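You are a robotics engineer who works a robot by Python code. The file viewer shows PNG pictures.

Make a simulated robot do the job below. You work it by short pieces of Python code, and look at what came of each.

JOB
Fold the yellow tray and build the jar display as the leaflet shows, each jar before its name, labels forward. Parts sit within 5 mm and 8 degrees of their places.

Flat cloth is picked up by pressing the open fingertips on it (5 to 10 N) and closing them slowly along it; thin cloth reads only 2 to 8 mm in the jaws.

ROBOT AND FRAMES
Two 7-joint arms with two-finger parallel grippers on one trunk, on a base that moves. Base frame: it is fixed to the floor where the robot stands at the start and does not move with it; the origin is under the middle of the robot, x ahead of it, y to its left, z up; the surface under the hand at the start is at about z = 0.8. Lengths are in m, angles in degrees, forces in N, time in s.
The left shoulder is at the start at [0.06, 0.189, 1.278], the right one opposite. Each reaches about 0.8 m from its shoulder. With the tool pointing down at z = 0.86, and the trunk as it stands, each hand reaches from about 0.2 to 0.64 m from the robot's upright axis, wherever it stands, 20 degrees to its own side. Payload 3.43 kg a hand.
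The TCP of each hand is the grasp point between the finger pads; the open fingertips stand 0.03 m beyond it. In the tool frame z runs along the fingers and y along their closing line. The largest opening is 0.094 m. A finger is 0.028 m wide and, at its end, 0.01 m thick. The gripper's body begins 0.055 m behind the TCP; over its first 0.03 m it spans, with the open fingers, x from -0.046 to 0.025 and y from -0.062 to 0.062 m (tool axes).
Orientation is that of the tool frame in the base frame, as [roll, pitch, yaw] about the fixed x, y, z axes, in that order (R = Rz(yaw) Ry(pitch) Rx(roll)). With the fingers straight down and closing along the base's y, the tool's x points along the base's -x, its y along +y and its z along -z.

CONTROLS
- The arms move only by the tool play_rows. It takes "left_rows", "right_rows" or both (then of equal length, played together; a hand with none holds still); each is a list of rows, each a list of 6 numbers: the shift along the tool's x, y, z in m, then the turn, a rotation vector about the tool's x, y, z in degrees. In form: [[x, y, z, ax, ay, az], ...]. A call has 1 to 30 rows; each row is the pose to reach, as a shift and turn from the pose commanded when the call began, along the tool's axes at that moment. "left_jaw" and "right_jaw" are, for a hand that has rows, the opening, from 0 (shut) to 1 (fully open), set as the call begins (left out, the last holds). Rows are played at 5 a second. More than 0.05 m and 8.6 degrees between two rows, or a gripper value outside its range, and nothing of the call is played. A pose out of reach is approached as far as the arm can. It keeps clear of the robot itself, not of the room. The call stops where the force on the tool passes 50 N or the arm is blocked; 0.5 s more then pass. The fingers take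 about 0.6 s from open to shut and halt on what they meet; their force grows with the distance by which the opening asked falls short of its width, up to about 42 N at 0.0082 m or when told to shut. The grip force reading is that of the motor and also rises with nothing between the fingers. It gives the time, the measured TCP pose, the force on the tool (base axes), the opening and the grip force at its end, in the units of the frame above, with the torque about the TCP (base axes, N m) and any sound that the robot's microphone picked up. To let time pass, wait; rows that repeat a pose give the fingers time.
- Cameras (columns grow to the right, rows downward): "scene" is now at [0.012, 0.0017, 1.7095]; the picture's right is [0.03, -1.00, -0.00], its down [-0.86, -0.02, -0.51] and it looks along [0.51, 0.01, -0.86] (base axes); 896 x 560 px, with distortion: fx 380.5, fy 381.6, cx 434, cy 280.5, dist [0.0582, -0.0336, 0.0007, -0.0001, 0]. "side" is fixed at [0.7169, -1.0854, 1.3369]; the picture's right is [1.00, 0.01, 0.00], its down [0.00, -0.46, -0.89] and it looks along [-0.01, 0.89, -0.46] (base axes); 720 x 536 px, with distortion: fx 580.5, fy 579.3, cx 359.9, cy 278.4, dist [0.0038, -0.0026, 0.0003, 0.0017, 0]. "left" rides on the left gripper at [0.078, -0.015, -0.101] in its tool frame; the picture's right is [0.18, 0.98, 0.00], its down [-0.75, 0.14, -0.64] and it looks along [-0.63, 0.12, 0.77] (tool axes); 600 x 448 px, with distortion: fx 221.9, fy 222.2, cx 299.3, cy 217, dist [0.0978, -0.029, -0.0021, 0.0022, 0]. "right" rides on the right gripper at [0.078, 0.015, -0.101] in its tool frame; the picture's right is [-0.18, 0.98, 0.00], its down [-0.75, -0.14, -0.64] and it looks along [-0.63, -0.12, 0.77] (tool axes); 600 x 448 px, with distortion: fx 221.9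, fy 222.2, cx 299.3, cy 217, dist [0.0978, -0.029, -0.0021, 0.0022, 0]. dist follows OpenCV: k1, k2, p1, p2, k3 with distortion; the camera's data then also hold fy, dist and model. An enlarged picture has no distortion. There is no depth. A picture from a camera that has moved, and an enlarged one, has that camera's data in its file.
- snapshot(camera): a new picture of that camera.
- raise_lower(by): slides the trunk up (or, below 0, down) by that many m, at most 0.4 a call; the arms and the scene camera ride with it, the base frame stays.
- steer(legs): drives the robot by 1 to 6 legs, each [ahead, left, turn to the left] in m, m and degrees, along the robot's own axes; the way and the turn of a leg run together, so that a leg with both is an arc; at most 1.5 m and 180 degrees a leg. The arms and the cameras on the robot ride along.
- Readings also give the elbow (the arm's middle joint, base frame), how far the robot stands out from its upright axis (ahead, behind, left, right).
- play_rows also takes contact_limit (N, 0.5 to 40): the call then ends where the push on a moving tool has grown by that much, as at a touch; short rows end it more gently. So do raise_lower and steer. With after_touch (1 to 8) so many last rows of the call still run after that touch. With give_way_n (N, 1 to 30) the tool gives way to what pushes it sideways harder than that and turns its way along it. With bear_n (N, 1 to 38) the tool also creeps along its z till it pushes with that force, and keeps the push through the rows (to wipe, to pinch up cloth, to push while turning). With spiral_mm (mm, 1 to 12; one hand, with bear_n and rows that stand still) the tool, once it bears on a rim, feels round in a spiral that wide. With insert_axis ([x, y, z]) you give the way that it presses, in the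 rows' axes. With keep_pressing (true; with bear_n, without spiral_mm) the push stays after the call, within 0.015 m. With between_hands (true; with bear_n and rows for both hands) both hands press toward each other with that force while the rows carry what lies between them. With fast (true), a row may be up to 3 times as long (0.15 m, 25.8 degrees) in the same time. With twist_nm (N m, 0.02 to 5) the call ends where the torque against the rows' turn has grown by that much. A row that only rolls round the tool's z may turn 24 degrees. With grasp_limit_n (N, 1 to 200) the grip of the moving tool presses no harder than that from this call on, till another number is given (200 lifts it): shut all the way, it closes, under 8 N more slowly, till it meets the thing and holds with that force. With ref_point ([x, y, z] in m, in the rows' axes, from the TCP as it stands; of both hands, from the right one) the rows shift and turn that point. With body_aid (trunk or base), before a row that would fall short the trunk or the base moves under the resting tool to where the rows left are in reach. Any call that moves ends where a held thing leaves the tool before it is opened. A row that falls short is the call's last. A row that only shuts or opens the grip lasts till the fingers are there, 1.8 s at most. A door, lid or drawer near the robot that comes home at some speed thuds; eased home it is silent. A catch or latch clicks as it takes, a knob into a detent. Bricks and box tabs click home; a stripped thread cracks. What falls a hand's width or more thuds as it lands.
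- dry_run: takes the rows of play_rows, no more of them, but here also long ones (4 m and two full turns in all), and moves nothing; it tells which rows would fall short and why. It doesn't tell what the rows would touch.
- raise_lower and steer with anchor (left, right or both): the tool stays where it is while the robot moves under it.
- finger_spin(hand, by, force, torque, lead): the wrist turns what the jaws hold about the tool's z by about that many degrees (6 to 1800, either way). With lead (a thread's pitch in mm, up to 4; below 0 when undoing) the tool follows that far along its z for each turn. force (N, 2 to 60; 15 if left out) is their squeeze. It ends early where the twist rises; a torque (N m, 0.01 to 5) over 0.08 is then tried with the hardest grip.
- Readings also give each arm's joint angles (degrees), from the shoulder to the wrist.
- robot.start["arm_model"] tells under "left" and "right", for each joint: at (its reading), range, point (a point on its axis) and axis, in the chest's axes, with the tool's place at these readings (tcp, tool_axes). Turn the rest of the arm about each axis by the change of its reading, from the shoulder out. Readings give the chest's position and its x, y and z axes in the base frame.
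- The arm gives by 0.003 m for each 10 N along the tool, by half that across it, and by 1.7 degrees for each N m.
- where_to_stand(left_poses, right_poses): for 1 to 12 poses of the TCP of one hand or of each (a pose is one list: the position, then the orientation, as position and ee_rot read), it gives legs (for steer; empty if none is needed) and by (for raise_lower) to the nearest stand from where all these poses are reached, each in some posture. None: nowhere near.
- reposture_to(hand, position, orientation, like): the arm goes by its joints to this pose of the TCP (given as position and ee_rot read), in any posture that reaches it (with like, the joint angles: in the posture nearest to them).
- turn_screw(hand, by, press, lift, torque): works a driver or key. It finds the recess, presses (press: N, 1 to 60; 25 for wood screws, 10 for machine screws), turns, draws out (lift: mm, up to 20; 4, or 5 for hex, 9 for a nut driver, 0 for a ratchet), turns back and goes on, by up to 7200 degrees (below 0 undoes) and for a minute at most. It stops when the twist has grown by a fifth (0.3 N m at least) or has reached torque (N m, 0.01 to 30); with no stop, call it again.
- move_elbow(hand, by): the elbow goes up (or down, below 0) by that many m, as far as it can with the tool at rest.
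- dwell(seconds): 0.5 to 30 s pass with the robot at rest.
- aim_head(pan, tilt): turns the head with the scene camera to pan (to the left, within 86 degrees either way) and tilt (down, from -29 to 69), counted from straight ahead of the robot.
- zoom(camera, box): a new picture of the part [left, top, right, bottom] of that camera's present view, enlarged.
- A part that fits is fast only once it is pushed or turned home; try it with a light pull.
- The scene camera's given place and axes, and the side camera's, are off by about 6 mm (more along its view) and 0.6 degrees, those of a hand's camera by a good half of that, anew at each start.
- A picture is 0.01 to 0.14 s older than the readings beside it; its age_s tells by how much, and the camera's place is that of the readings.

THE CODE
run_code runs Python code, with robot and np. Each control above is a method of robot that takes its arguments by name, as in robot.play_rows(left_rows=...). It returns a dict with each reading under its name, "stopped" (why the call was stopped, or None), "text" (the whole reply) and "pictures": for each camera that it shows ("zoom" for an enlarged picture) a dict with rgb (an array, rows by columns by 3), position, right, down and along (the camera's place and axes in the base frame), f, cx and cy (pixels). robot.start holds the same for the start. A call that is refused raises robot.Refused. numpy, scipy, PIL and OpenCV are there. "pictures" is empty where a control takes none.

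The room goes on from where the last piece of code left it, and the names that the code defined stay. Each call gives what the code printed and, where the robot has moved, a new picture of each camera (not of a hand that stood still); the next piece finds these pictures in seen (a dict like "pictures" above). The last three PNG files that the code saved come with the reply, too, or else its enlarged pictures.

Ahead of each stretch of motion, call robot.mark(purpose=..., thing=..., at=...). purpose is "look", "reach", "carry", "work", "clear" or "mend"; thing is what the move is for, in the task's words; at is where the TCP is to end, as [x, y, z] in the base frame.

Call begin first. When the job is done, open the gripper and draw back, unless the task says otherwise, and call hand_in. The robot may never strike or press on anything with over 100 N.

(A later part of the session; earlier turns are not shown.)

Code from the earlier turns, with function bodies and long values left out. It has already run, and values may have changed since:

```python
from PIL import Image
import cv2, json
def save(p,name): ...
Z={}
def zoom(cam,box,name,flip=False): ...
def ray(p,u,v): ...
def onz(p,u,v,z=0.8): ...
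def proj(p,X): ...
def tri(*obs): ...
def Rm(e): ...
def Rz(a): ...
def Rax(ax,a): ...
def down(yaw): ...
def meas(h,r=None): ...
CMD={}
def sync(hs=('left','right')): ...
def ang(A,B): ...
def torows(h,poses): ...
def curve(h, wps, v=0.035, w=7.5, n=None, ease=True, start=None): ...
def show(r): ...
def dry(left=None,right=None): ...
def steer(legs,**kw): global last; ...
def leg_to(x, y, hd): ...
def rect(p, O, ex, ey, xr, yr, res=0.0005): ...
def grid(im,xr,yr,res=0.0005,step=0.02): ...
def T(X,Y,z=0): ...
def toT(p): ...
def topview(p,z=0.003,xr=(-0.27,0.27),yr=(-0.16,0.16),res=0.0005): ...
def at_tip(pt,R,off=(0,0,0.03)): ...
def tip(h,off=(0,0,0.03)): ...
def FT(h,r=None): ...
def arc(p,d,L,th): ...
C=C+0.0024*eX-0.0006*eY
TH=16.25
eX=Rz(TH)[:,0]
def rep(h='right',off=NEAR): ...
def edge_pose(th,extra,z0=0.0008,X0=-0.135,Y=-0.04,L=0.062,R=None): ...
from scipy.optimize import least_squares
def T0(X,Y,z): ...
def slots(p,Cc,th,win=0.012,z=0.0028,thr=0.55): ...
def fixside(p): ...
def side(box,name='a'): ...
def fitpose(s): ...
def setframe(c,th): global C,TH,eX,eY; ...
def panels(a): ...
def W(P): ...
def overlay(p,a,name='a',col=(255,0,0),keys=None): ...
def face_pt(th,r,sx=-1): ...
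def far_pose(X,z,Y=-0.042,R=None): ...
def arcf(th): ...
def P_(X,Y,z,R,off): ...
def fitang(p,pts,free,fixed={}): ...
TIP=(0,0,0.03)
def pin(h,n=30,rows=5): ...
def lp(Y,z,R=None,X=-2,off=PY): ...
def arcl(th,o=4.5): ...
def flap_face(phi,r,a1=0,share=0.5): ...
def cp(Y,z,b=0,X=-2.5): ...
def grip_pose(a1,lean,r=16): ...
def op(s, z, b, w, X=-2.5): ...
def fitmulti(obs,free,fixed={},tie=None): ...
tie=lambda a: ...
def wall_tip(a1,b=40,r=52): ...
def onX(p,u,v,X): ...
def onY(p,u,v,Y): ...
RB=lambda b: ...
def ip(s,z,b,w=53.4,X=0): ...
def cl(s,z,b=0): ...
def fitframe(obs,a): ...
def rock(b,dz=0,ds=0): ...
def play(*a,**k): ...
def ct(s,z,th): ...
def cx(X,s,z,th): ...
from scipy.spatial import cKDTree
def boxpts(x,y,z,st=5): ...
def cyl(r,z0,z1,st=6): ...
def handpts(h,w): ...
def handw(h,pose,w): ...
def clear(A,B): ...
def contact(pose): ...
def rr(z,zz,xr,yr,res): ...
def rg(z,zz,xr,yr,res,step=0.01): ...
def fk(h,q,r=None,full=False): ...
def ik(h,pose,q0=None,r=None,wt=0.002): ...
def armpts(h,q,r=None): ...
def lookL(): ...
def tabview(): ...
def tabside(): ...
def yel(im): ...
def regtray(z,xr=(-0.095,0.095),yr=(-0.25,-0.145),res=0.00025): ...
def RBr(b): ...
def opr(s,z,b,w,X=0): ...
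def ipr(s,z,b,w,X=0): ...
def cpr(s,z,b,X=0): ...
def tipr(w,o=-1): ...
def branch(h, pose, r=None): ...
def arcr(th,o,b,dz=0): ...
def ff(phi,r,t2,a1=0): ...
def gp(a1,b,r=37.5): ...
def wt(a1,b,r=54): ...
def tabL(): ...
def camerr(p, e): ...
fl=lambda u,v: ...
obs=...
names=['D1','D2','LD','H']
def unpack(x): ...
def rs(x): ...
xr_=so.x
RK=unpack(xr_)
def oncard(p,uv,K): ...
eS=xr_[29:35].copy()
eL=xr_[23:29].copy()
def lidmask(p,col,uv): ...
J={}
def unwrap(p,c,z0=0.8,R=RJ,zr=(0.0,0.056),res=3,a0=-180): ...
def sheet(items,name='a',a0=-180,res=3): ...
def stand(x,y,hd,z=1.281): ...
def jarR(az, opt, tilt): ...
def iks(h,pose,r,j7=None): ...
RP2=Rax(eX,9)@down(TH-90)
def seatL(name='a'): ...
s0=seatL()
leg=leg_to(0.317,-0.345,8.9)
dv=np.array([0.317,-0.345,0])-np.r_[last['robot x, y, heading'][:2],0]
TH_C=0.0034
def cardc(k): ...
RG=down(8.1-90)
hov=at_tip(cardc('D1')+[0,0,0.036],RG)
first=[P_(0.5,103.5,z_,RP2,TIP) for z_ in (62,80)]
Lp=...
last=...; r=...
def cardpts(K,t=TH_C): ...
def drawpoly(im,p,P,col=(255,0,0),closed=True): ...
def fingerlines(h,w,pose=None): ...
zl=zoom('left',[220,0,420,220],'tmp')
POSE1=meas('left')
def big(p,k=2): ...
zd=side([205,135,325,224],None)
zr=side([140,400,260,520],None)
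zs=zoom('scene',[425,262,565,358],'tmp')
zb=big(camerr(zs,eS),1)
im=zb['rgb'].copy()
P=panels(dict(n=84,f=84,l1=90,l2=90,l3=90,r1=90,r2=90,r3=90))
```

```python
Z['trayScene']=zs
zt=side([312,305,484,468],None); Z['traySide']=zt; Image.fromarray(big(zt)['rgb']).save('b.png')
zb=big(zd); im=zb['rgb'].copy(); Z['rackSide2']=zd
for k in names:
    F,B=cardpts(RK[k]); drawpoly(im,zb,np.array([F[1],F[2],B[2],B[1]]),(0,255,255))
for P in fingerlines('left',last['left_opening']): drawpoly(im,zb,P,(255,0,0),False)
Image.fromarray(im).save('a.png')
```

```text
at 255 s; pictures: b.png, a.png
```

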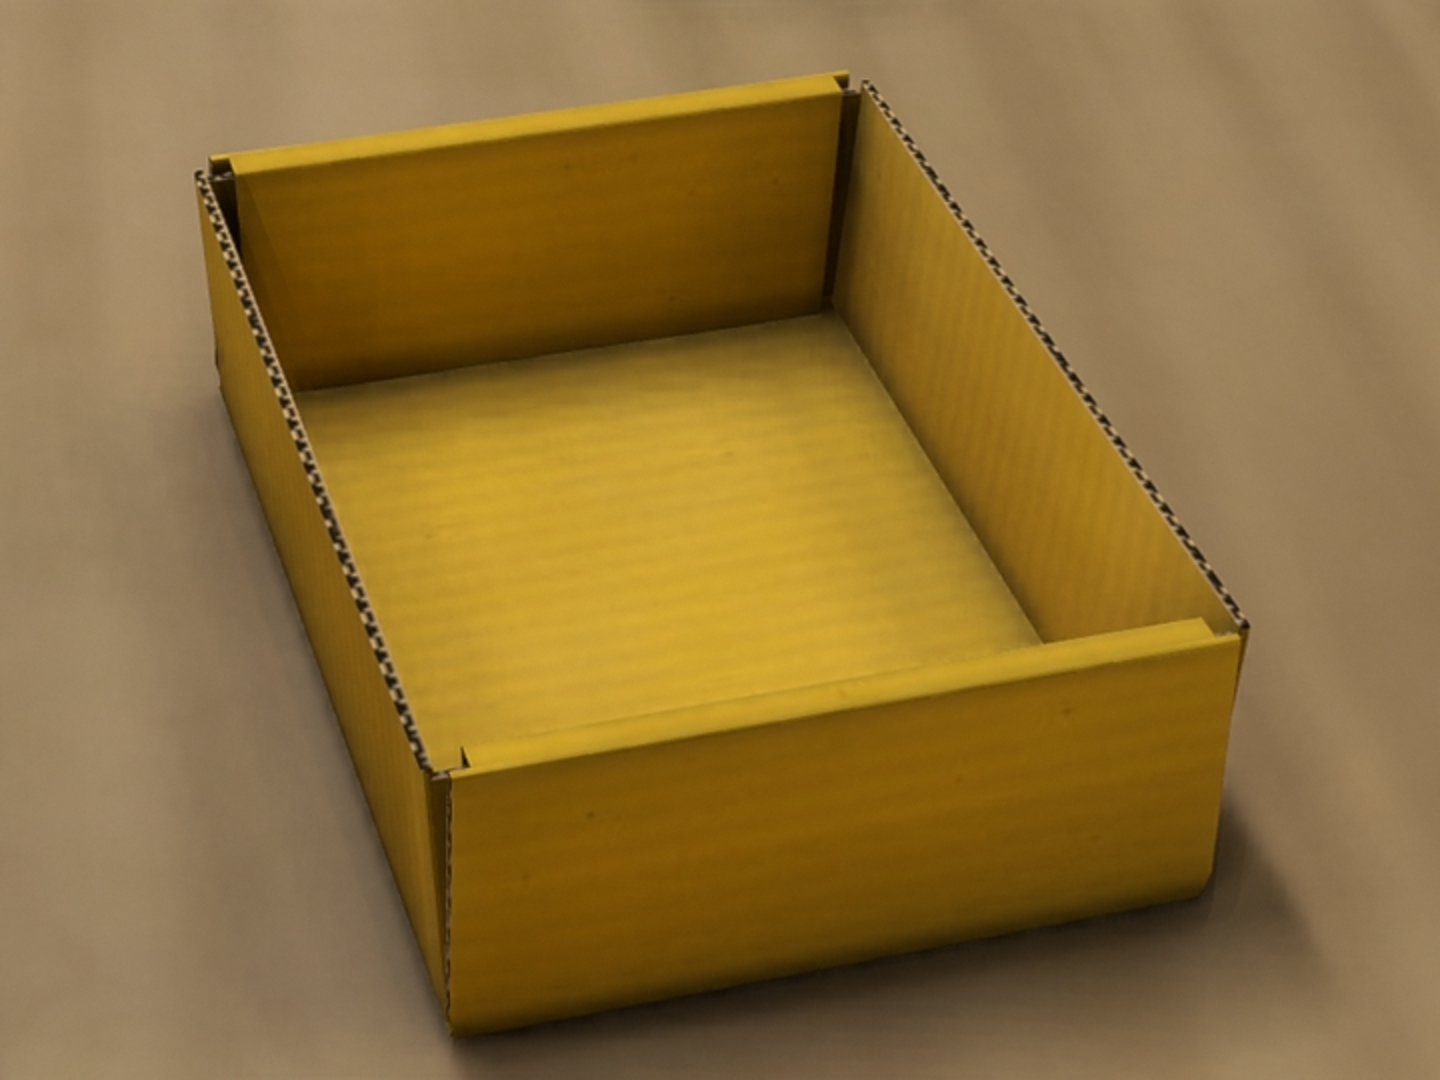

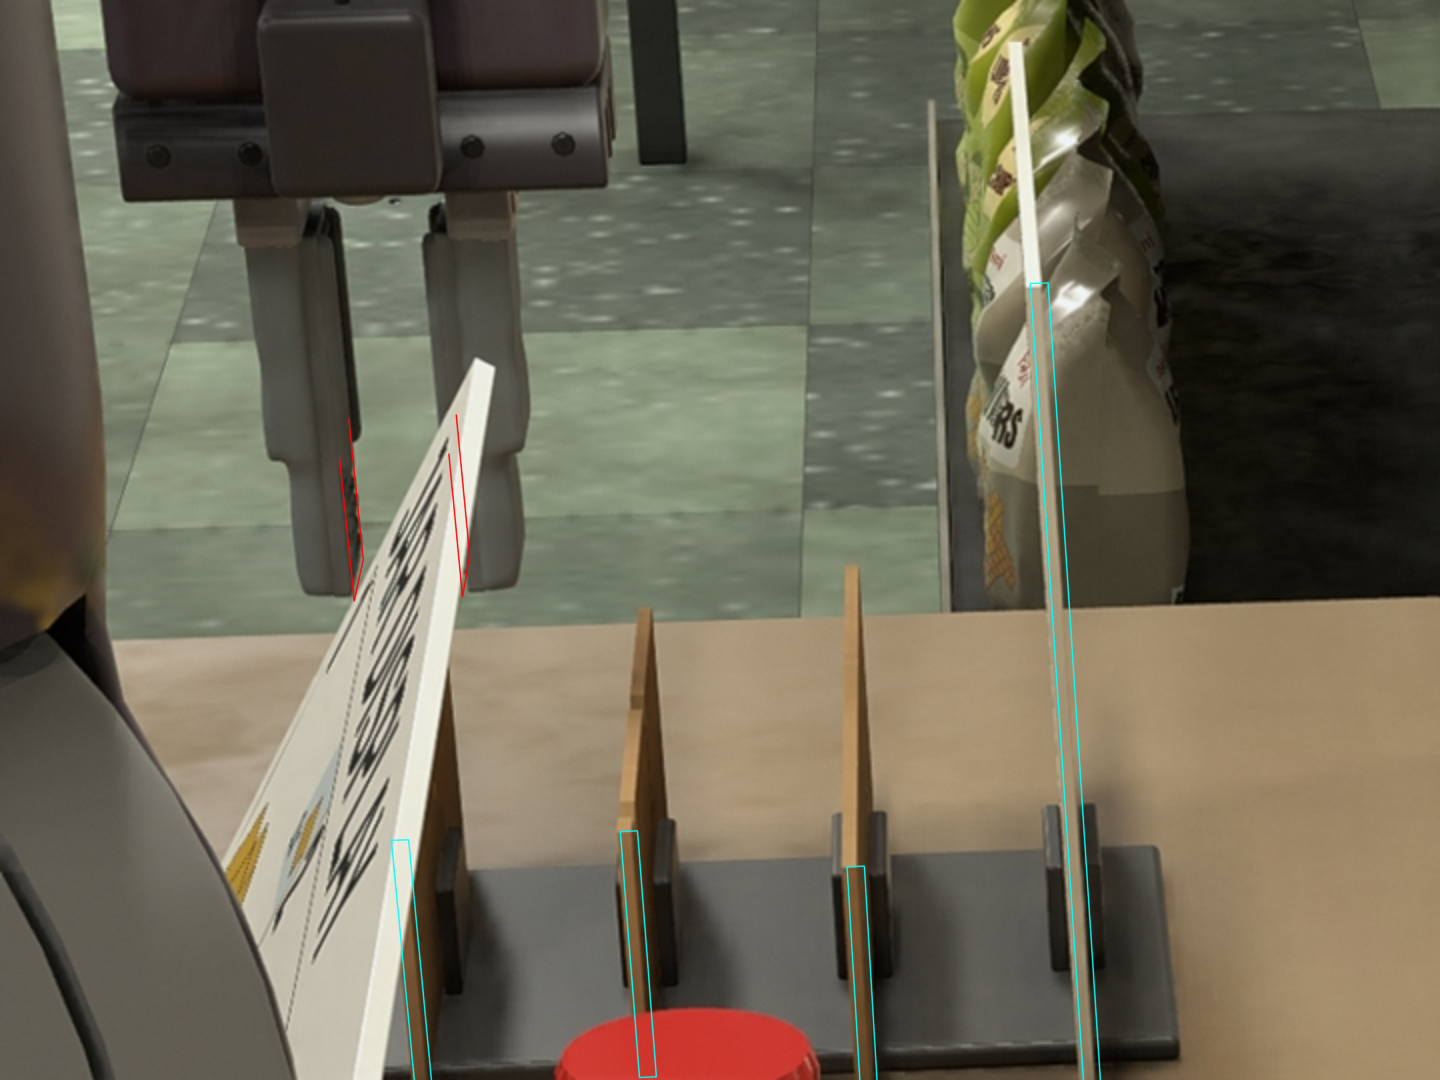

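```python
h2=lambda u,v:((u+.5)/2-.5,(v+.5)/2-.5)
obs2=obs+[('L1','D1','TL',h2(570,55)),('L1','D2','TL',h2(918,141)),('L1','D2','BL',h2(823,117)),('L1','LD','SL',h2(1071.5,500)),('L1','LD','SR',h2(895,823))]
camL_tool=dict(position=np.array([0.078,-0.015,-0.101]))
pz=Z['rackL1']; p1,R1_=POSE1
def totool(p,pose):
    q=dict(p); q['position']=pose[1].T@(np.array(p['position'])-pose[0])
    for k in ('right','down','along'): q[k]=pose[1].T@np.array(p[k])
    return q
L1t=totool(pz,POSE1); Lfull=totool(robot.snapshot(camera='left')['pictures']['left'],POSE1)
def unpack2(x):
    P=unpack(x)
    for c in ('LD','H'):
        K=P[c]; K['SL']=K['o']+K['a']*0.0333+K['up']*K['H']; K['SR']=K['o']-K['a']*0.0333+K['up']*K['H']
    return P
def rs2(x):
    P=unpack2(x); cams=dict(L0=camerr(Z['rackL0'],x[23:29]),L1=camerr(Z['rackL1'],x[23:29]),S0=camerr(Z['rackS0'],x[29:35]),S1=camerr(Z['rackS1'],x[29:35]),Sd=camerr(Z['rackSide1'],x[35:41]))
    cams['S1']['position']=cams['S1']['position']+np.r_[x[41:43],0]
    cams['L0']=camerr(cams['L0'],x[43:49]); cams['L1']=camerr(cams['L1'],x[49:55])
    r=[(proj(cams[v],P[c][k])[0]-np.array(uv))/(0.6 if v=='L0' else 1.0) for v,c,k,uv in obs2]
    d=x[55]; a=camerr(L1t,x[23:29]); b=camerr(Lfull,x[23:29]); tx,tz=0.0133+x[56],0.0295
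    r+=[(proj(a,[tx,-0.0109-d,tz])[0]-h2(442,637))/1.0,(proj(a,[tx,0.0109+d,tz])[0]-h2(608,668))/1.0,(proj(b,[tx,-0.04715-d,tz])[0]-(220.5,148.5))/1.0,(proj(b,[tx,0.04715+d,tz])[0]-(376,177))/1.0]
    pri=np.r_[x[23:26]/0.0025,x[26:29]/0.004,x[29:32]/0.004,x[32:35]/0.007,x[35:38]/0.001,x[38:41]/0.001,x[41:43]/0.001,(x[22]-0.806)/0.003,x[43:46]/0.001,x[46:49]/0.003,x[49:52]/0.001,x[52:55]/0.003,(x[55]-0.001)/0.001,x[56]/0.0007]
    return np.r_[np.concatenate(r),pri]
so=least_squares(rs2,np.r_[xr_,np.zeros(14)],x_scale=np.r_[[.001,.001,1,1]*4,[.001]*41]); x2=so.x; RK=unpack2(x2)
for c in names: print(c,np.round(RK[c]['o'],4),'yaw %.2f lean %.2f L %.1f H %.1f'%(RK[c]['yaw'],RK[c]['lean'],RK[c]['L']*1000,RK[c]['H']*1000))
n=2*len(obs2); print('rms',np.sqrt(np.mean(so.fun[:n]**2)),np.round(so.fun[n-10:n+8],1)); print('L',np.round(x2[23:29]*1000,1),'S',np.round(x2[29:35]*1000,1),'side',np.round(x2[35:41]*1000,1),'poses',np.round(x2[43:]*1000,1))
eL=x2[23:29].copy(); eS=x2[29:35].copy()
# tray
def traypts(x):
    an,af,al,ar=np.radians(x[3:7]); Rt=Rz(x[2]); o=np.array([x[0],x[1],0.8]); Wd=lambda v:o+Rt@np.array(v)/1000
    w=lambda s,a,Y:Wd([s*(76.5+62.3*np.cos(a)),Y,1.4+62.3*np.sin(a)])
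    return dict(nl=w(-1,an,105.5),nr=w(-1,an,-105.5),fl=w(1,af,105.5),fr=w(1,af,-105.5),flapL=Wd([70.7,99.7,2.9]),cornR=Wd([75.1,-99.7,2.9]),rbn=Wd([-76.5,-110.2,0.5]),
                floorF1=Wd([75.1,99.7,2.8]))
zt=Z['traySide']; zsc=Z['trayScene']
ob=[(zt,'nl',h2(202,177)),(zt,'nr',h2(433,774)),(zt,'fl',h2(866,84)),(zt,'fr',h2(1244,627)),(zt,'flapL',h2(819,313)),(zt,'floorF1',h2(835,311)),(zt,'rbn',h2(453,1037))]
oc=[('fl',(168,128)),('fr',(641,90)),('nl',(213,481)),('nr',(731,434)),('cornR',(609,170))]
def rt(x):
    P=traypts(x); c=camerr(zsc,eS); c['position']=c['position']+np.r_[x[7:9],0]
    return np.r_[np.concatenate([proj(p,P[k])[0]-np.array(uv) for p,k,uv in ob]),np.concatenate([proj(c,P[k])[0]-np.array(uv) for k,uv in oc]),x[5:7]-90,x[7:9]/0.003]
so=least_squares(rt,[C[0],C[1],TH,85,85,90,90,0,0],x_scale=[.001,.001,1,1,1,1,1,.001,.001]); print(np.round(so.x,4),np.round(so.fun,1))
```

```text
D1 [0.3967 0.3032 0.8093] yaw 8.31 lean -0.18 L 144.9 H 52.8
D2 [0.4414 0.3097 0.8093] yaw 8.20 lean 0.02 L 144.9 H 52.8
LD [0.4857 0.3164 0.8093] yaw 8.26 lean 0.39 L 195.3 H 52.3
H [0.5302 0.323  0.8093] yaw 8.12 lean -0.90 L 195.6 H 168.3
rms 1.1312690024069139 [ 2.3  0.7 -0.2 -1.5 -1.6  0.8 -0.3 -0.1 -0.4  0.7 -0.5  0.7 -0.4 -0.4 -0.1  0.8  0.1 -0.6]
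L [ 0.2  0.   5.1 -2.6 -2.6 -4.5] S [-0.6  0.5 -4.  -5.1  3.8 -1.2] side [ 0.4 -0.4 -0.5  0.7  0.1  0.3] poses [ 1.4 -1.5 -1.2  4.   3.4 -1.2  1.8  0.3  1.7 -4.  -1.3  1.   1.2  0.9]
[ 0.7527 -0.4145 15.8439 86.5733 85.0312 90.     90.     -0.004   0.003 ] [-1.  -2.5 -1.5 -1.2 -0.2 -1.5  1.9  0.1 -0.5 -0.6 -0.  -0.7  1.3  3.8  0.2  0.6  2.8  0.8  0.1 -1.7 -0.4 -0.  -2.9  1.   0.   0.  -1.3  1. ]
at 255 s; pictures: none, as the robot has not moved
```

```python
setframe([0.7527,-0.4145],15.84); RE=down(TH); RR0=down(TH+90); RL0=down(TH-90)
ps=robot.snapshot(camera='scene')['pictures']['scene']; Image.fromarray(ps['rgb']).save('s.png')
pd=robot.snapshot(camera='side')['pictures']['side']; Image.fromarray(pd['rgb']).save('d.png')
pl=robot.snapshot(camera='left')['pictures']['left']; Image.fromarray(big(pl)['rgb']).save('l.png')
print(last['text']); print(CMD, eL, eS)
```

```text
t: 255.1
left_position: [0.4006, 0.2986, 0.9239]
left_ee_rot: [179.7, 0.1, 98.0]
left_wrist_force: [0.4, -0.2, 1.0]
left_ft_torque: [0.0, 0.01, 0.0]
left_opening: 0.0218
left_finger_force: 0.1
left_joint angles: [74.3, 59.9, 19.4, 73.3, 0.8, 27.4, -166.1]
left_elbow: [0.3796, 0.1428, 1.3553]
right_position: [0.5844, -0.7228, 0.9794]
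right_ee_rot: [-179.9, 0.1, 179.8]
right_wrist_force: [0.8, -0.3, -0.5]
right_ft_torque: [0.01, -0.02, 0.02]
right_opening: 0.0245
right_finger_force: 0.1
right_joint angles: [56.8, 27.7, 37.5, 115.0, -10.9, -0.3, -36.8]
right_elbow: [0.5622, -0.6995, 1.4539]
trunk travel left (down, up): [-0.851, 0.139]
robot x, y, heading: [0.3176, -0.3495, 9.3]
stands out: [0.266, 0.264, 0.732, 0.474]
chest position: [0.316, -0.348, 1.2787]
chest axes: [[0.9877, 0.1562, -0.0004], [-0.1562, 0.9877, -0.0008], [0.0003, 0.0008, 1.0]]
head pan, tilt: [1.5, 59.6]
stops so far: 2, the hardest at 65 N
{'left': (array([0.4006, 0.2986, 0.9239]), array([[-0.1392,  0.9903,  0.0054],
       [ 0.9903,  0.1392, -0.001 ],
       [-0.0017,  0.0052, -1.    ]])), 'right': (array([ 0.5844, -0.7228,  0.9794]), array([[-1.    ,  0.0035,  0.0017],
       [ 0.0035,  1.    , -0.0018],
       [-0.0017, -0.0017, -1.    ]]))} [ 0.0002  0.      0.0051 -0.0026 -0.0026 -0.0045] [-0.0006  0.0005 -0.004  -0.0051  0.0038 -0.0012]
at 255 s; pictures: s.png, d.png, l.png
```

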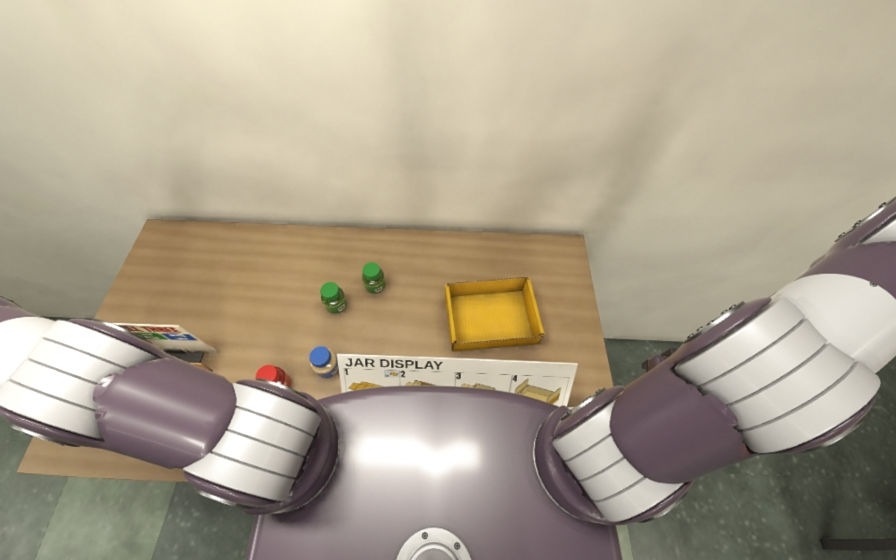

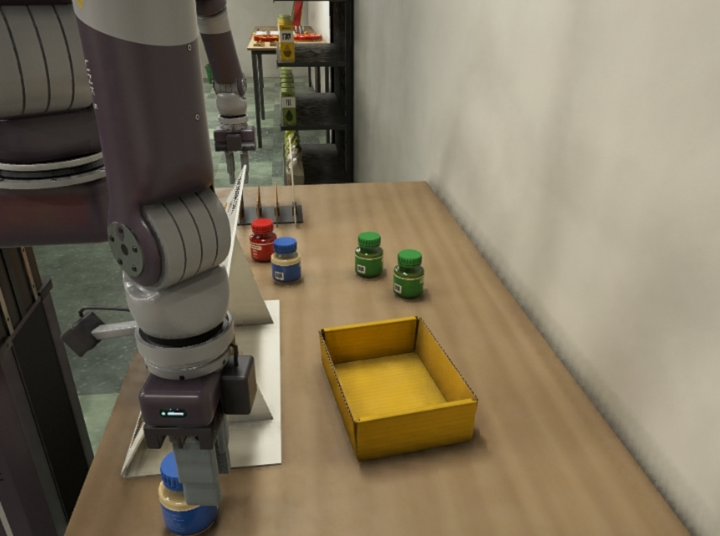

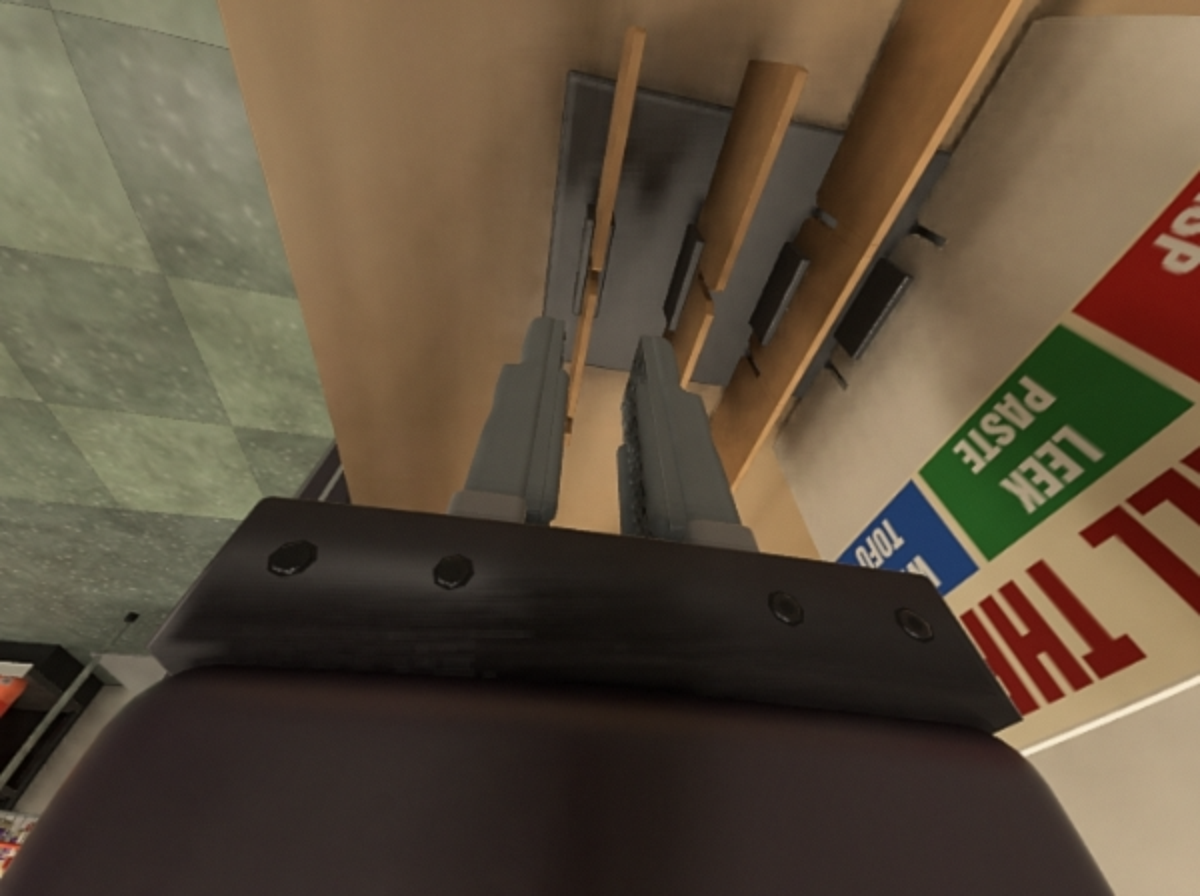

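```python
pl=camerr(robot.snapshot(camera='left')['pictures']['left'],eL); q=big(pl,2); im=q['rgb'].copy()
for k in RK:
    F,B=cardpts(RK[k]); drawpoly(im,q,F,(255,0,0)); drawpoly(im,q,B,(0,0,255))
for L in fingerlines('left',last['left_opening']): drawpoly(im,q,L,(0,255,0),False)
Image.fromarray(im[0:560,400:1100]).resize((1400,1120),Image.BICUBIC).save('a.png')
print(cardc('D1'),cardc('D2'),TH_C, RG if 'RG' in globals() else None)
```

```text
[0.3982 0.3035 0.8621] [0.4431 0.31   0.8621] 0.0034 [[-0.1409  0.99    0.    ]
 [ 0.99    0.1409  0.    ]
 [ 0.      0.     -1.    ]]
at 255 s; pictures: a.png
```

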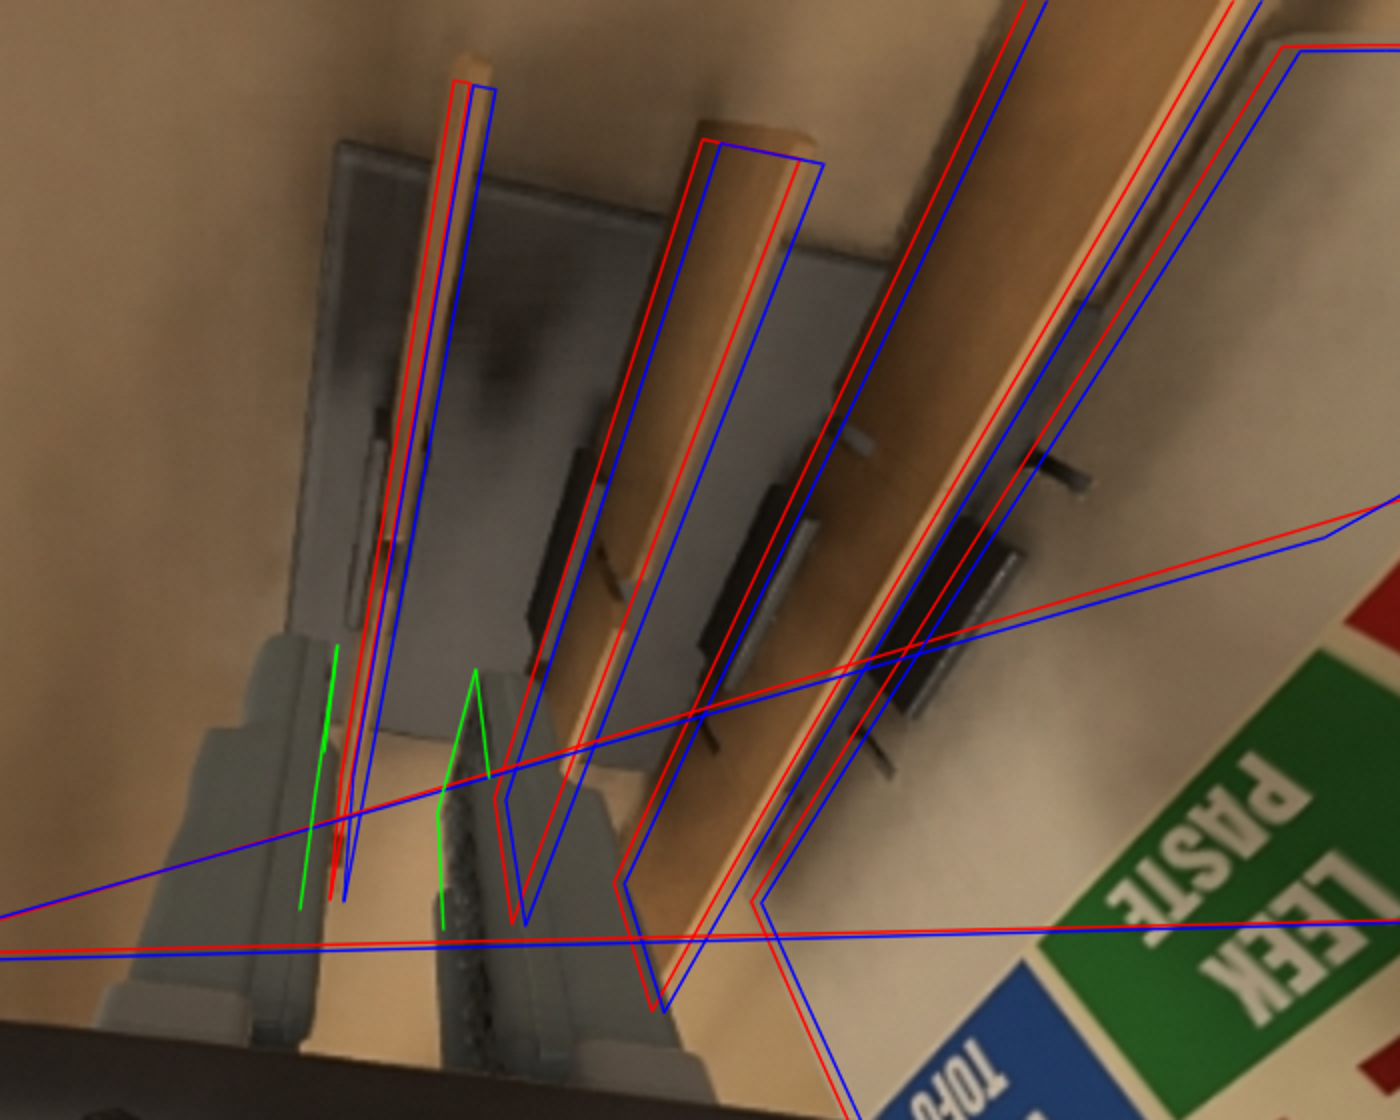

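```python
z1=zoom('left',[280,0,420,105],'a'); z2=zoom('left',[255,115,395,220],'b')
print(z1['rgb'].shape, z1['f'],z1['cx'],z1['cy'])
```

```text
(447, 600, 3) 992.6 84.7 915.9
at 255 s; pictures: a.png, b.png
```

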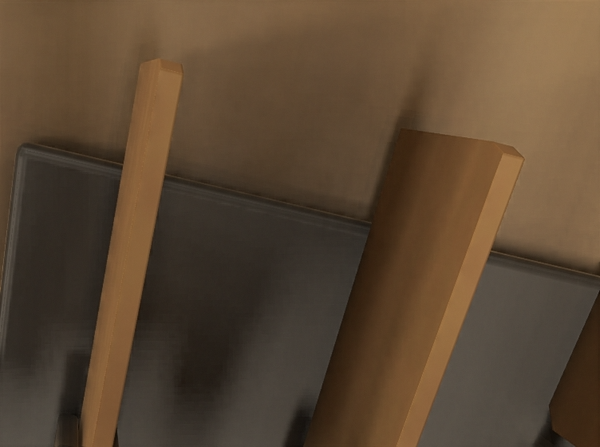

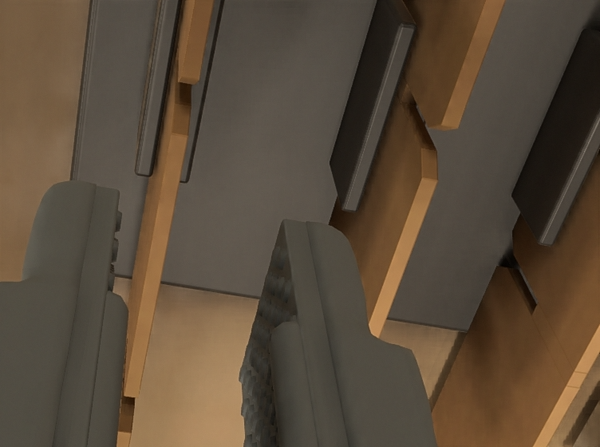

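```python
a=camerr(z1,eL); b=camerr(z2,eL)
def oncardz(p,uv,K,z): 
    X=onz(p,*uv,z); d=X-K['o']; return np.round([d@K['a']*1000,d@K['n']*1000],1)
for nm,k,p,uv,z in [('D1 top end f','D1',a,(160,69),.8621),('D1 top end b','D1',a,(183,73),.8621),('D1 bot','D1',a,(140,63),.8093),('D1 slot+ f','D1',b,(181,79),.8621),('D1 slot+ b','D1',b,(199,81),.8621),('D1 slot- f','D1',b,(172,133),.8621),('D1 slot- b','D1',b,(188,135),.8621),('D1 endslot f','D1',b,(127,396),.8621),('D1 endslot b','D1',b,(141,397),.8621),
    ('D2 top f','D2',a,(503,153),.8621),('D2 top b','D2',a,(523,159),.8621),('D2 bot','D2',a,(401,128),.8093),('D2 slot+ f','D2',b,(440,126),.8621),('D2 slot+ b','D2',b,(458,128),.8621),('D2 slot- f','D2',b,(423,178),.8621),('D2 slot- b','D2',b,(437,180),.8621)]:
    print(nm,oncardz(p,uv,RK[k],z))
d=meas('left')[0]-RK['D1']['o']; print('tcp',d@RK['D1']['a'],d@RK['D1']['n'])
```

```text
D1 top end f [74.1 -0.4]
D1 top end b [74.3  2.5]
D1 bot [75.  -0.7]
D1 slot+ f [14.5 -0.7]
D1 slot+ b [14.7  2.3]
D1 slot- f [ 5.1 -0.7]
D1 slot- b [5.3 2.1]
D1 endslot f [-52.7  -0.6]
D1 endslot b [-52.4   2.4]
D2 top f [74. -1.]
D2 top b [73.9  1.8]
D2 bot [74.7 -1.4]
D2 slot+ f [14.5 -1.3]
D2 slot+ b [14.7  1.8]
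D2 slot- f [ 4.9 -1. ]
D2 slot- b [5.  1.6]
tcp -0.005158727864817171 0.0031533710913814075
at 255 s; pictures: none, as the robot has not moved
```

```python
def shiftK(k,da,dn):
    K=RK[k]; d=K['a']*da/1000+K['n']*dn/1000
    for key in ('TL','TR','BR','BL','o','SL','SR'):
        if key in K: K[key]=K[key]+d
TH_C=0.003
shiftK('D1',2.6,-0.6); shiftK('D2',2.4,-1.15); shiftK('LD',2.3,-1.2); shiftK('H',2.2,-1.2)
RG=down(-81.8)
g=cardc('D1')+np.array([0,0,0.030-0.021]); print(g)
robot.mark(purpose='reach',thing='first short divider',at=[float(x) for x in g])
rows=curve('left',[(g+[0,0,0.026],RG),(g,RG)],v=0.016)
r=play(left=rows); d=meas('left')[0]-cardc('D1'); print(d@RK['D1']['a'],d@RK['D1']['n'],d[2])
z=zoom('left',[230,90,410,225],'a'); side([190,130,320,227],'b')
```

```text
[0.3971 0.3059 0.8711]
t 256.7 stopped: None
  left [0.3969 0.3072 0.8694] [179.7, 0.1, 98.0] F [-0.3, 0.2, -0.1] T [0.0, 0.03, -0.02] open 0.0218 grip 0.1
  right [ 0.5844 -0.7232  0.9792] [-179.9, 0.1, 179.8] F [-0.5, 0.3, 1.0] T [0.01, 0.02, -0.01] open 0.0245 grip 0.0
  > left joints allow a turn about the tool's z of: [0.0, -330.0]
  > stops so far: 2, the hardest at 65 N
0.001285890877077323 5.032584695983204e-06 0.007267919664448952
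at 257 s; pictures: scene, left, side, a.png, b.png
```

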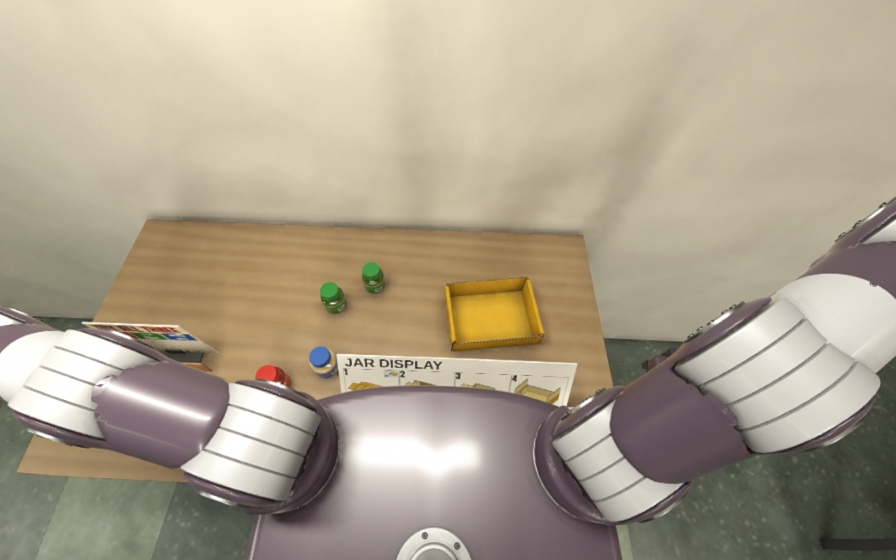

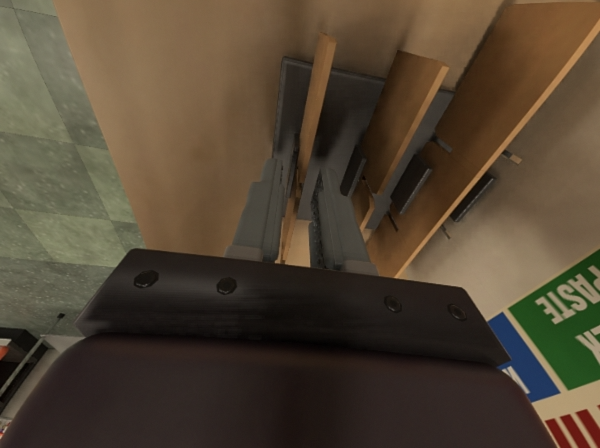

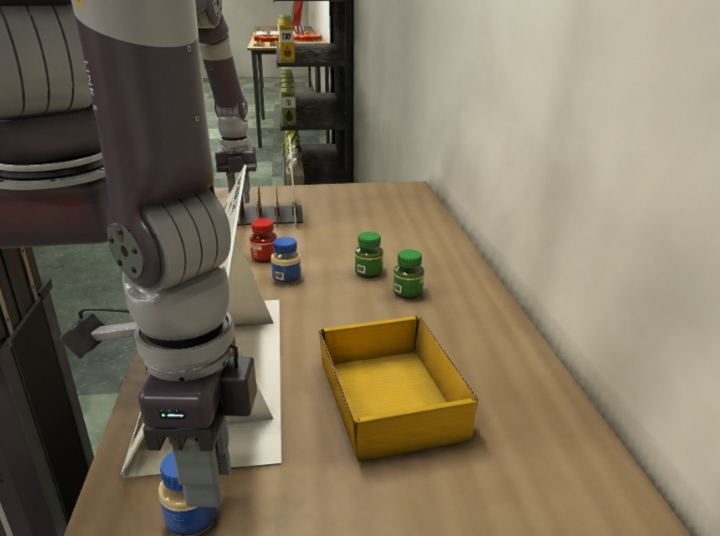

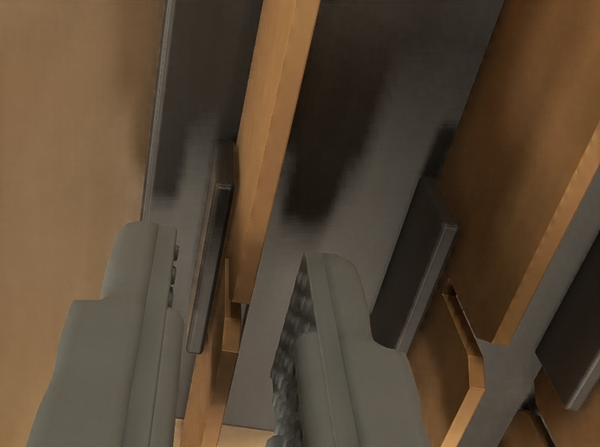

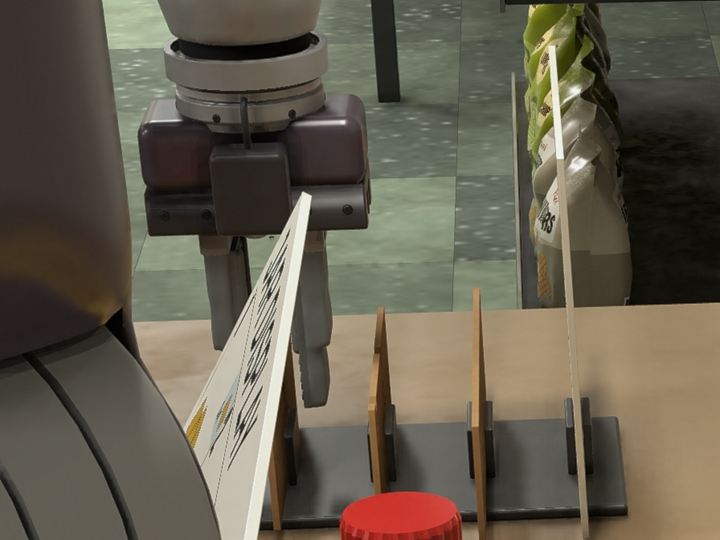

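```python
a=camerr(Z['a'],eL); p,R=meas('left')
ys=[]
for uv in [(232,302),(251,304),(297,5),(319,5),(222,351),(238,352)]:
    X=onz(a,*uv,0.8621); t=R.T@(X-p)*1000; print(uv,np.round(t,1)); ys.append(t[1])
# finger tips' inner corners
at=totool(a,(p,R))
for uv in [(176,228),(305,254)]:
    o,d=ray(at,*uv); X=o+d*(0.03-o[2])/d[2]; print('finger',np.round(X*1000,1))
print(np.mean(ys))
```

```text
(232, 302) [10.6 -0.6  7.3]
(251, 304) [10.8  2.5  7.3]
(297, 5) [54.4 -0.5  7.2]
(319, 5) [54.9  2.3  7.2]
(222, 351) [ 0.8 -0.5  7.3]
(238, 352) [1.1 2.2 7.3]
finger [ 10.6 -11.2  30. ]
finger [ 9.9 13.3 30. ]
0.9016520306759723
at 257 s; pictures: none, as the robot has not moved
```

```python
r=play(left=[CMD['left']],left_jaw=0.0,grasp_limit_n=20)
if 0.0<r['left_opening']<0.006 or r['left_finger_force']>5:
    z=zoom('left',[230,0,410,225],'a')
```

```text
t 258.4 stopped: None
  left [0.3973 0.3064 0.8725] [-179.8, -0.2, 98.2] F [-0.7, -0.7, 1.2] T [0.0, -0.05, 0.02] open 0.0023 grip 22.2
  right [ 0.5845 -0.7232  0.9792] [-179.9, 0.1, 179.8] F [-0.8, 0.0, 0.2] T [0.02, 0.0, -0.01] open 0.0245 grip 0.0
  > left joints allow a turn about the tool's z of: [0.0, -330.0]
  > stops so far: 2, the hardest at 65 N
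at 258 s; pictures: scene, left, side, a.png
```

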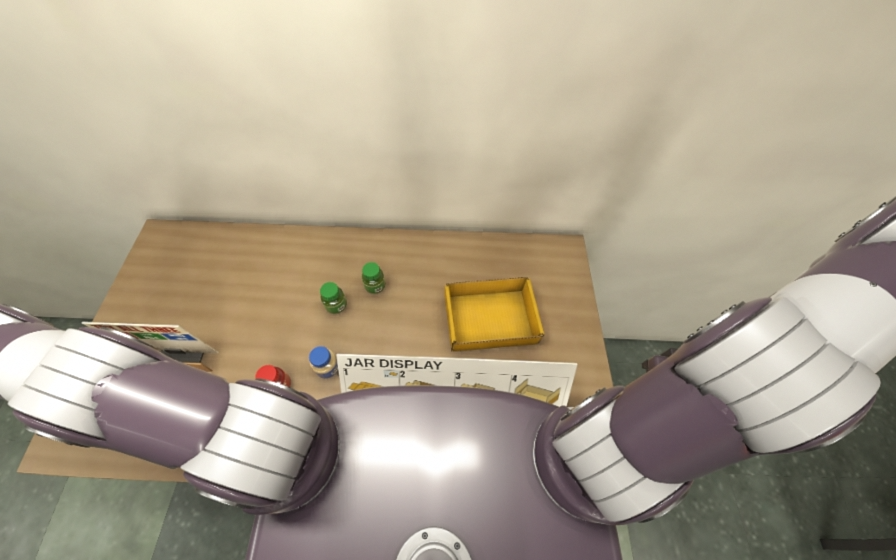

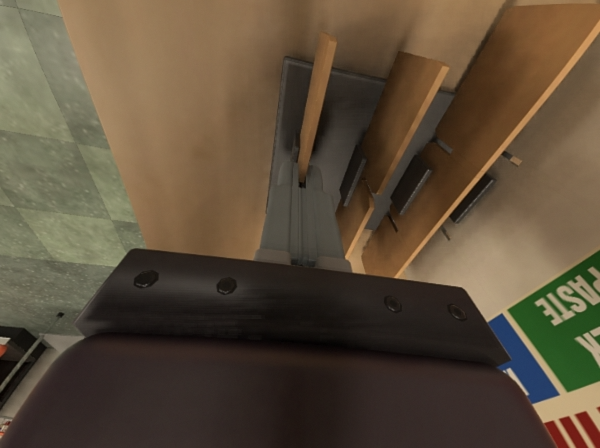

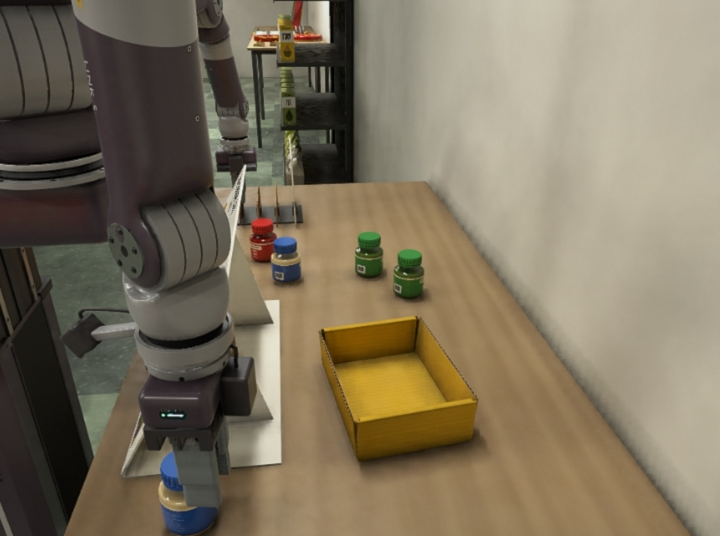

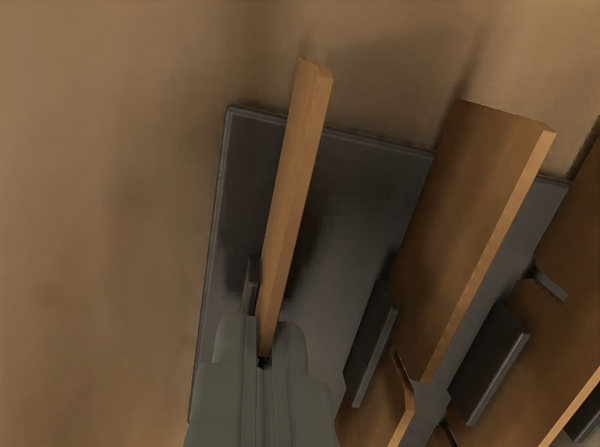

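```python
def quad(a,b,c,d,step=0.005):
    a,b,c,d=map(np.array,(a,b,c,d)); n=int(np.linalg.norm(b-a)/step)+2; m=int(np.linalg.norm(d-a)/step)+2
    s,t=np.meshgrid(np.linspace(0,1,n),np.linspace(0,1,m)); s=s[...,None]; t=t[...,None]
    return ((a*(1-s)+b*s)*(1-t)+(d*(1-s)+c*s)*t).reshape(-1,3)
# leaflet corners from the side and scene cameras
ps=camerr(robot.snapshot(camera='scene')['pictures']['scene'],eS); pd=fixside(robot.snapshot(camera='side')['pictures']['side'])
print(tri((ps,337,354),(pd,246,166)), onz(ps,577,363,1.066), onz(pd,121,476,0.802), onz(pd,282,463,0.802), onz(pd,280,300,0.802))
LTL,LTR=np.array([0.52,-0.137,1.066]),np.array([0.577,-0.55,1.066]); ln=np.array([0.99,0.137,0])
LEAF=np.concatenate([quad(LTL,LTR,LTR-ln*0.14-[0,0,0.266],LTL-ln*0.14-[0,0,0.266])])
def jarpts(c,z0=0.8):
    th=np.radians(np.arange(0,360,10)); out=[]
    for z,rr in [(z,0.0293) for z in np.arange(0,0.061,0.005)]+[(z,0.0225) for z in np.arange(0.065,0.086,0.005)]+[(0.085,0.015),(0.085,0.007)]:
        out.append(np.c_[c[0]+rr*np.cos(th),c[1]+rr*np.sin(th),np.full(len(th),z0+z)])
    return np.concatenate(out)
OBS={'leaflet':LEAF}
for k in ('D2','LD','H'): K=RK[k]; OBS[k]=quad(K['TL'],K['TR'],K['BR'],K['BL'])
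for k in J: OBS[k]=jarpts(J[k])
def check(h,rows,w,load=None,obs=None,q0=None,arm=True,thr=45):
    obs=obs or OBS; trees={k:cKDTree(v) for k,v in obs.items()}; res={}; q=np.array(q0 if q0 is not None else last[h+'_joint angles'],float); qs=[]
    hp=handpts(h,w)
    for i,(p,R) in enumerate(rows):
        parts={'hand':p+hp@R.T}
        if load is not None: parts['load']=p+load@R.T
        if arm:
            q,e=ik(h,(p,R),q); qs.append(np.r_[q,e]); parts['arm']=armpts(h,q)
        for pn,Pn in parts.items():
            for k,t in trees.items():
                d=t.query(Pn)[0].min()*1000-(65 if pn=='arm' else 0)
                if (pn,k) not in res or d<res[(pn,k)][0]: res[(pn,k)]=(round(d,1),i)
    print({k:v for k,v in res.items() if v[0]<thr})
    if arm: print('q end',np.round(qs[-1],1),'max err',round(max(x[7] for x in qs),1),'j7 range',round(min(x[6] for x in qs)),round(max(x[6] for x in qs)),'j6 max',round(max(abs(x[5]) for x in qs)))
    return q
def cardload(L,Hh,top): return quad([-L/2,0,top],[L/2,0,top],[L/2,0,top+Hh],[-L/2,0,top+Hh])
p0=CMD['left'][0]
hov=T(0,0.0333,0.0028+0.0618+0.075)   # card bottom 75 mm over the floor
wps=[(p0+[0,0,0.045],RG),(p0+[0.008,-0.035,0.095],down(-78)),([0.46,0.15,0.985],down(-55)),([0.60,0.03,0.985],down(-28)),([0.715,-0.15,0.98],down(0)),(hov+[0,0.06,0.022],RE),(hov,RE)]
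rows=curve('left',wps,v=0.042); print(len(rows))
check('left',rows,3,cardload(0.145,0.0528,0.009)); dry(left=rows)
```

```text
(array([ 0.5162, -0.1385,  1.0629]), [0.0014, 0.0014]) [ 0.5781 -0.5537  1.066 ] [ 0.423  -0.5704  0.802 ] [ 0.6148 -0.5454  0.802 ] [ 0.5553 -0.1301  0.802 ]
23
{('hand', 'D2'): (np.float64(31.9), 0), ('load', 'D2'): (np.float64(42.8), 1), ('load', 'R2'): (np.float64(39.0), 6), ('load', 'B1'): (np.float64(40.8), 12), ('load', 'G1'): (np.float64(39.8), 11), ('load', 'G2'): (np.float64(37.3), 14)}
q end [-38.9  58.4  19.   73.2  -0.   29.4  45.8   0. ] max err 0.0 j7 range -165 46 j6 max 29
every row is in reach
at 258 s; pictures: scene, side
```

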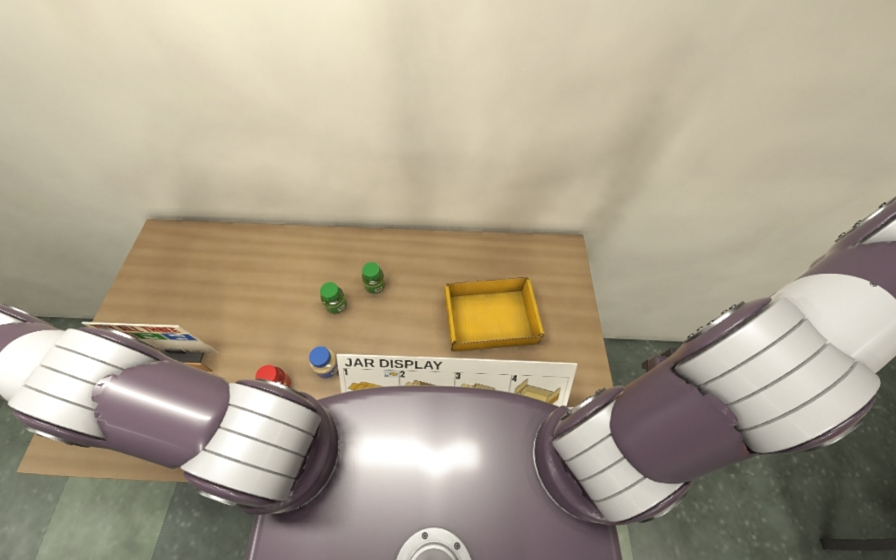

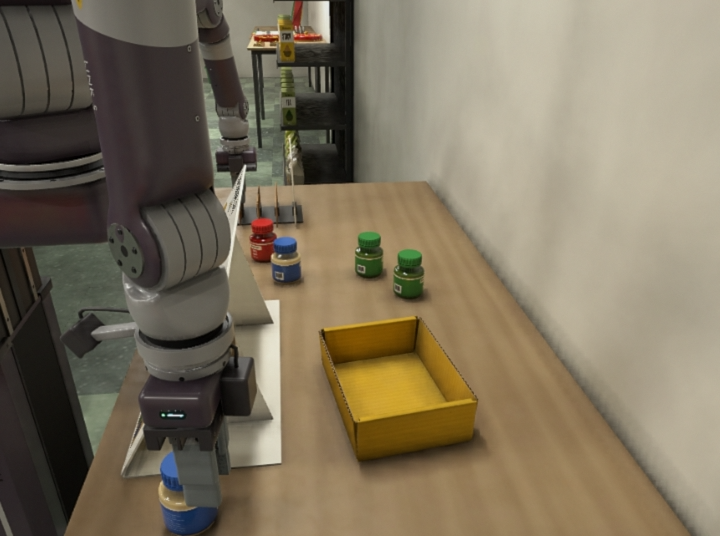

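```python
lift=[(p0+[0,0,z],RG) for z in (0.007,0.02,0.038)]
rest=curve('left',[(p0+[0.002,-0.008,0.065],RG)]+wps[1:],v=0.042,start=lift[-1])
rows=lift+rest; print(len(rows))
robot.mark(purpose='carry',thing='first short divider',at=[float(x) for x in T(0,0.0333,0.0646)])
r=play(left=rows); rep('left',(0,0,0.0618))
side([290,230,500,470],'a'); zoom('left',[150,0,450,225],'b')
```

```text
25
t 264.6 stopped: None
  left [ 0.7424 -0.3812  0.9406] [179.7, -0.1, -164.3] F [-0.1, 0.2, 0.1] T [0.0, 0.02, -0.01] open 0.0023 grip 21.9
  right [ 0.5854 -0.7239  0.9775] [179.9, 0.1, 179.9] F [0.7, 0.6, 1.4] T [0.0, 0.0, 0.01] open 0.0245 grip 0.1
  > left joints allow a turn about the tool's z of: [210.0, -120.0]
  > stops so far: 2, the hardest at 65 N
None tip [-0.9267 35.1708 78.8009] cmd [-0.  33.3 77.8] F [-0.0416  0.2197  0.1   ] T [0.0, 0.02, -0.01] other F [0.8372 0.3862 1.4   ]
at 265 s; pictures: scene, left, side, a.png, b.png
```

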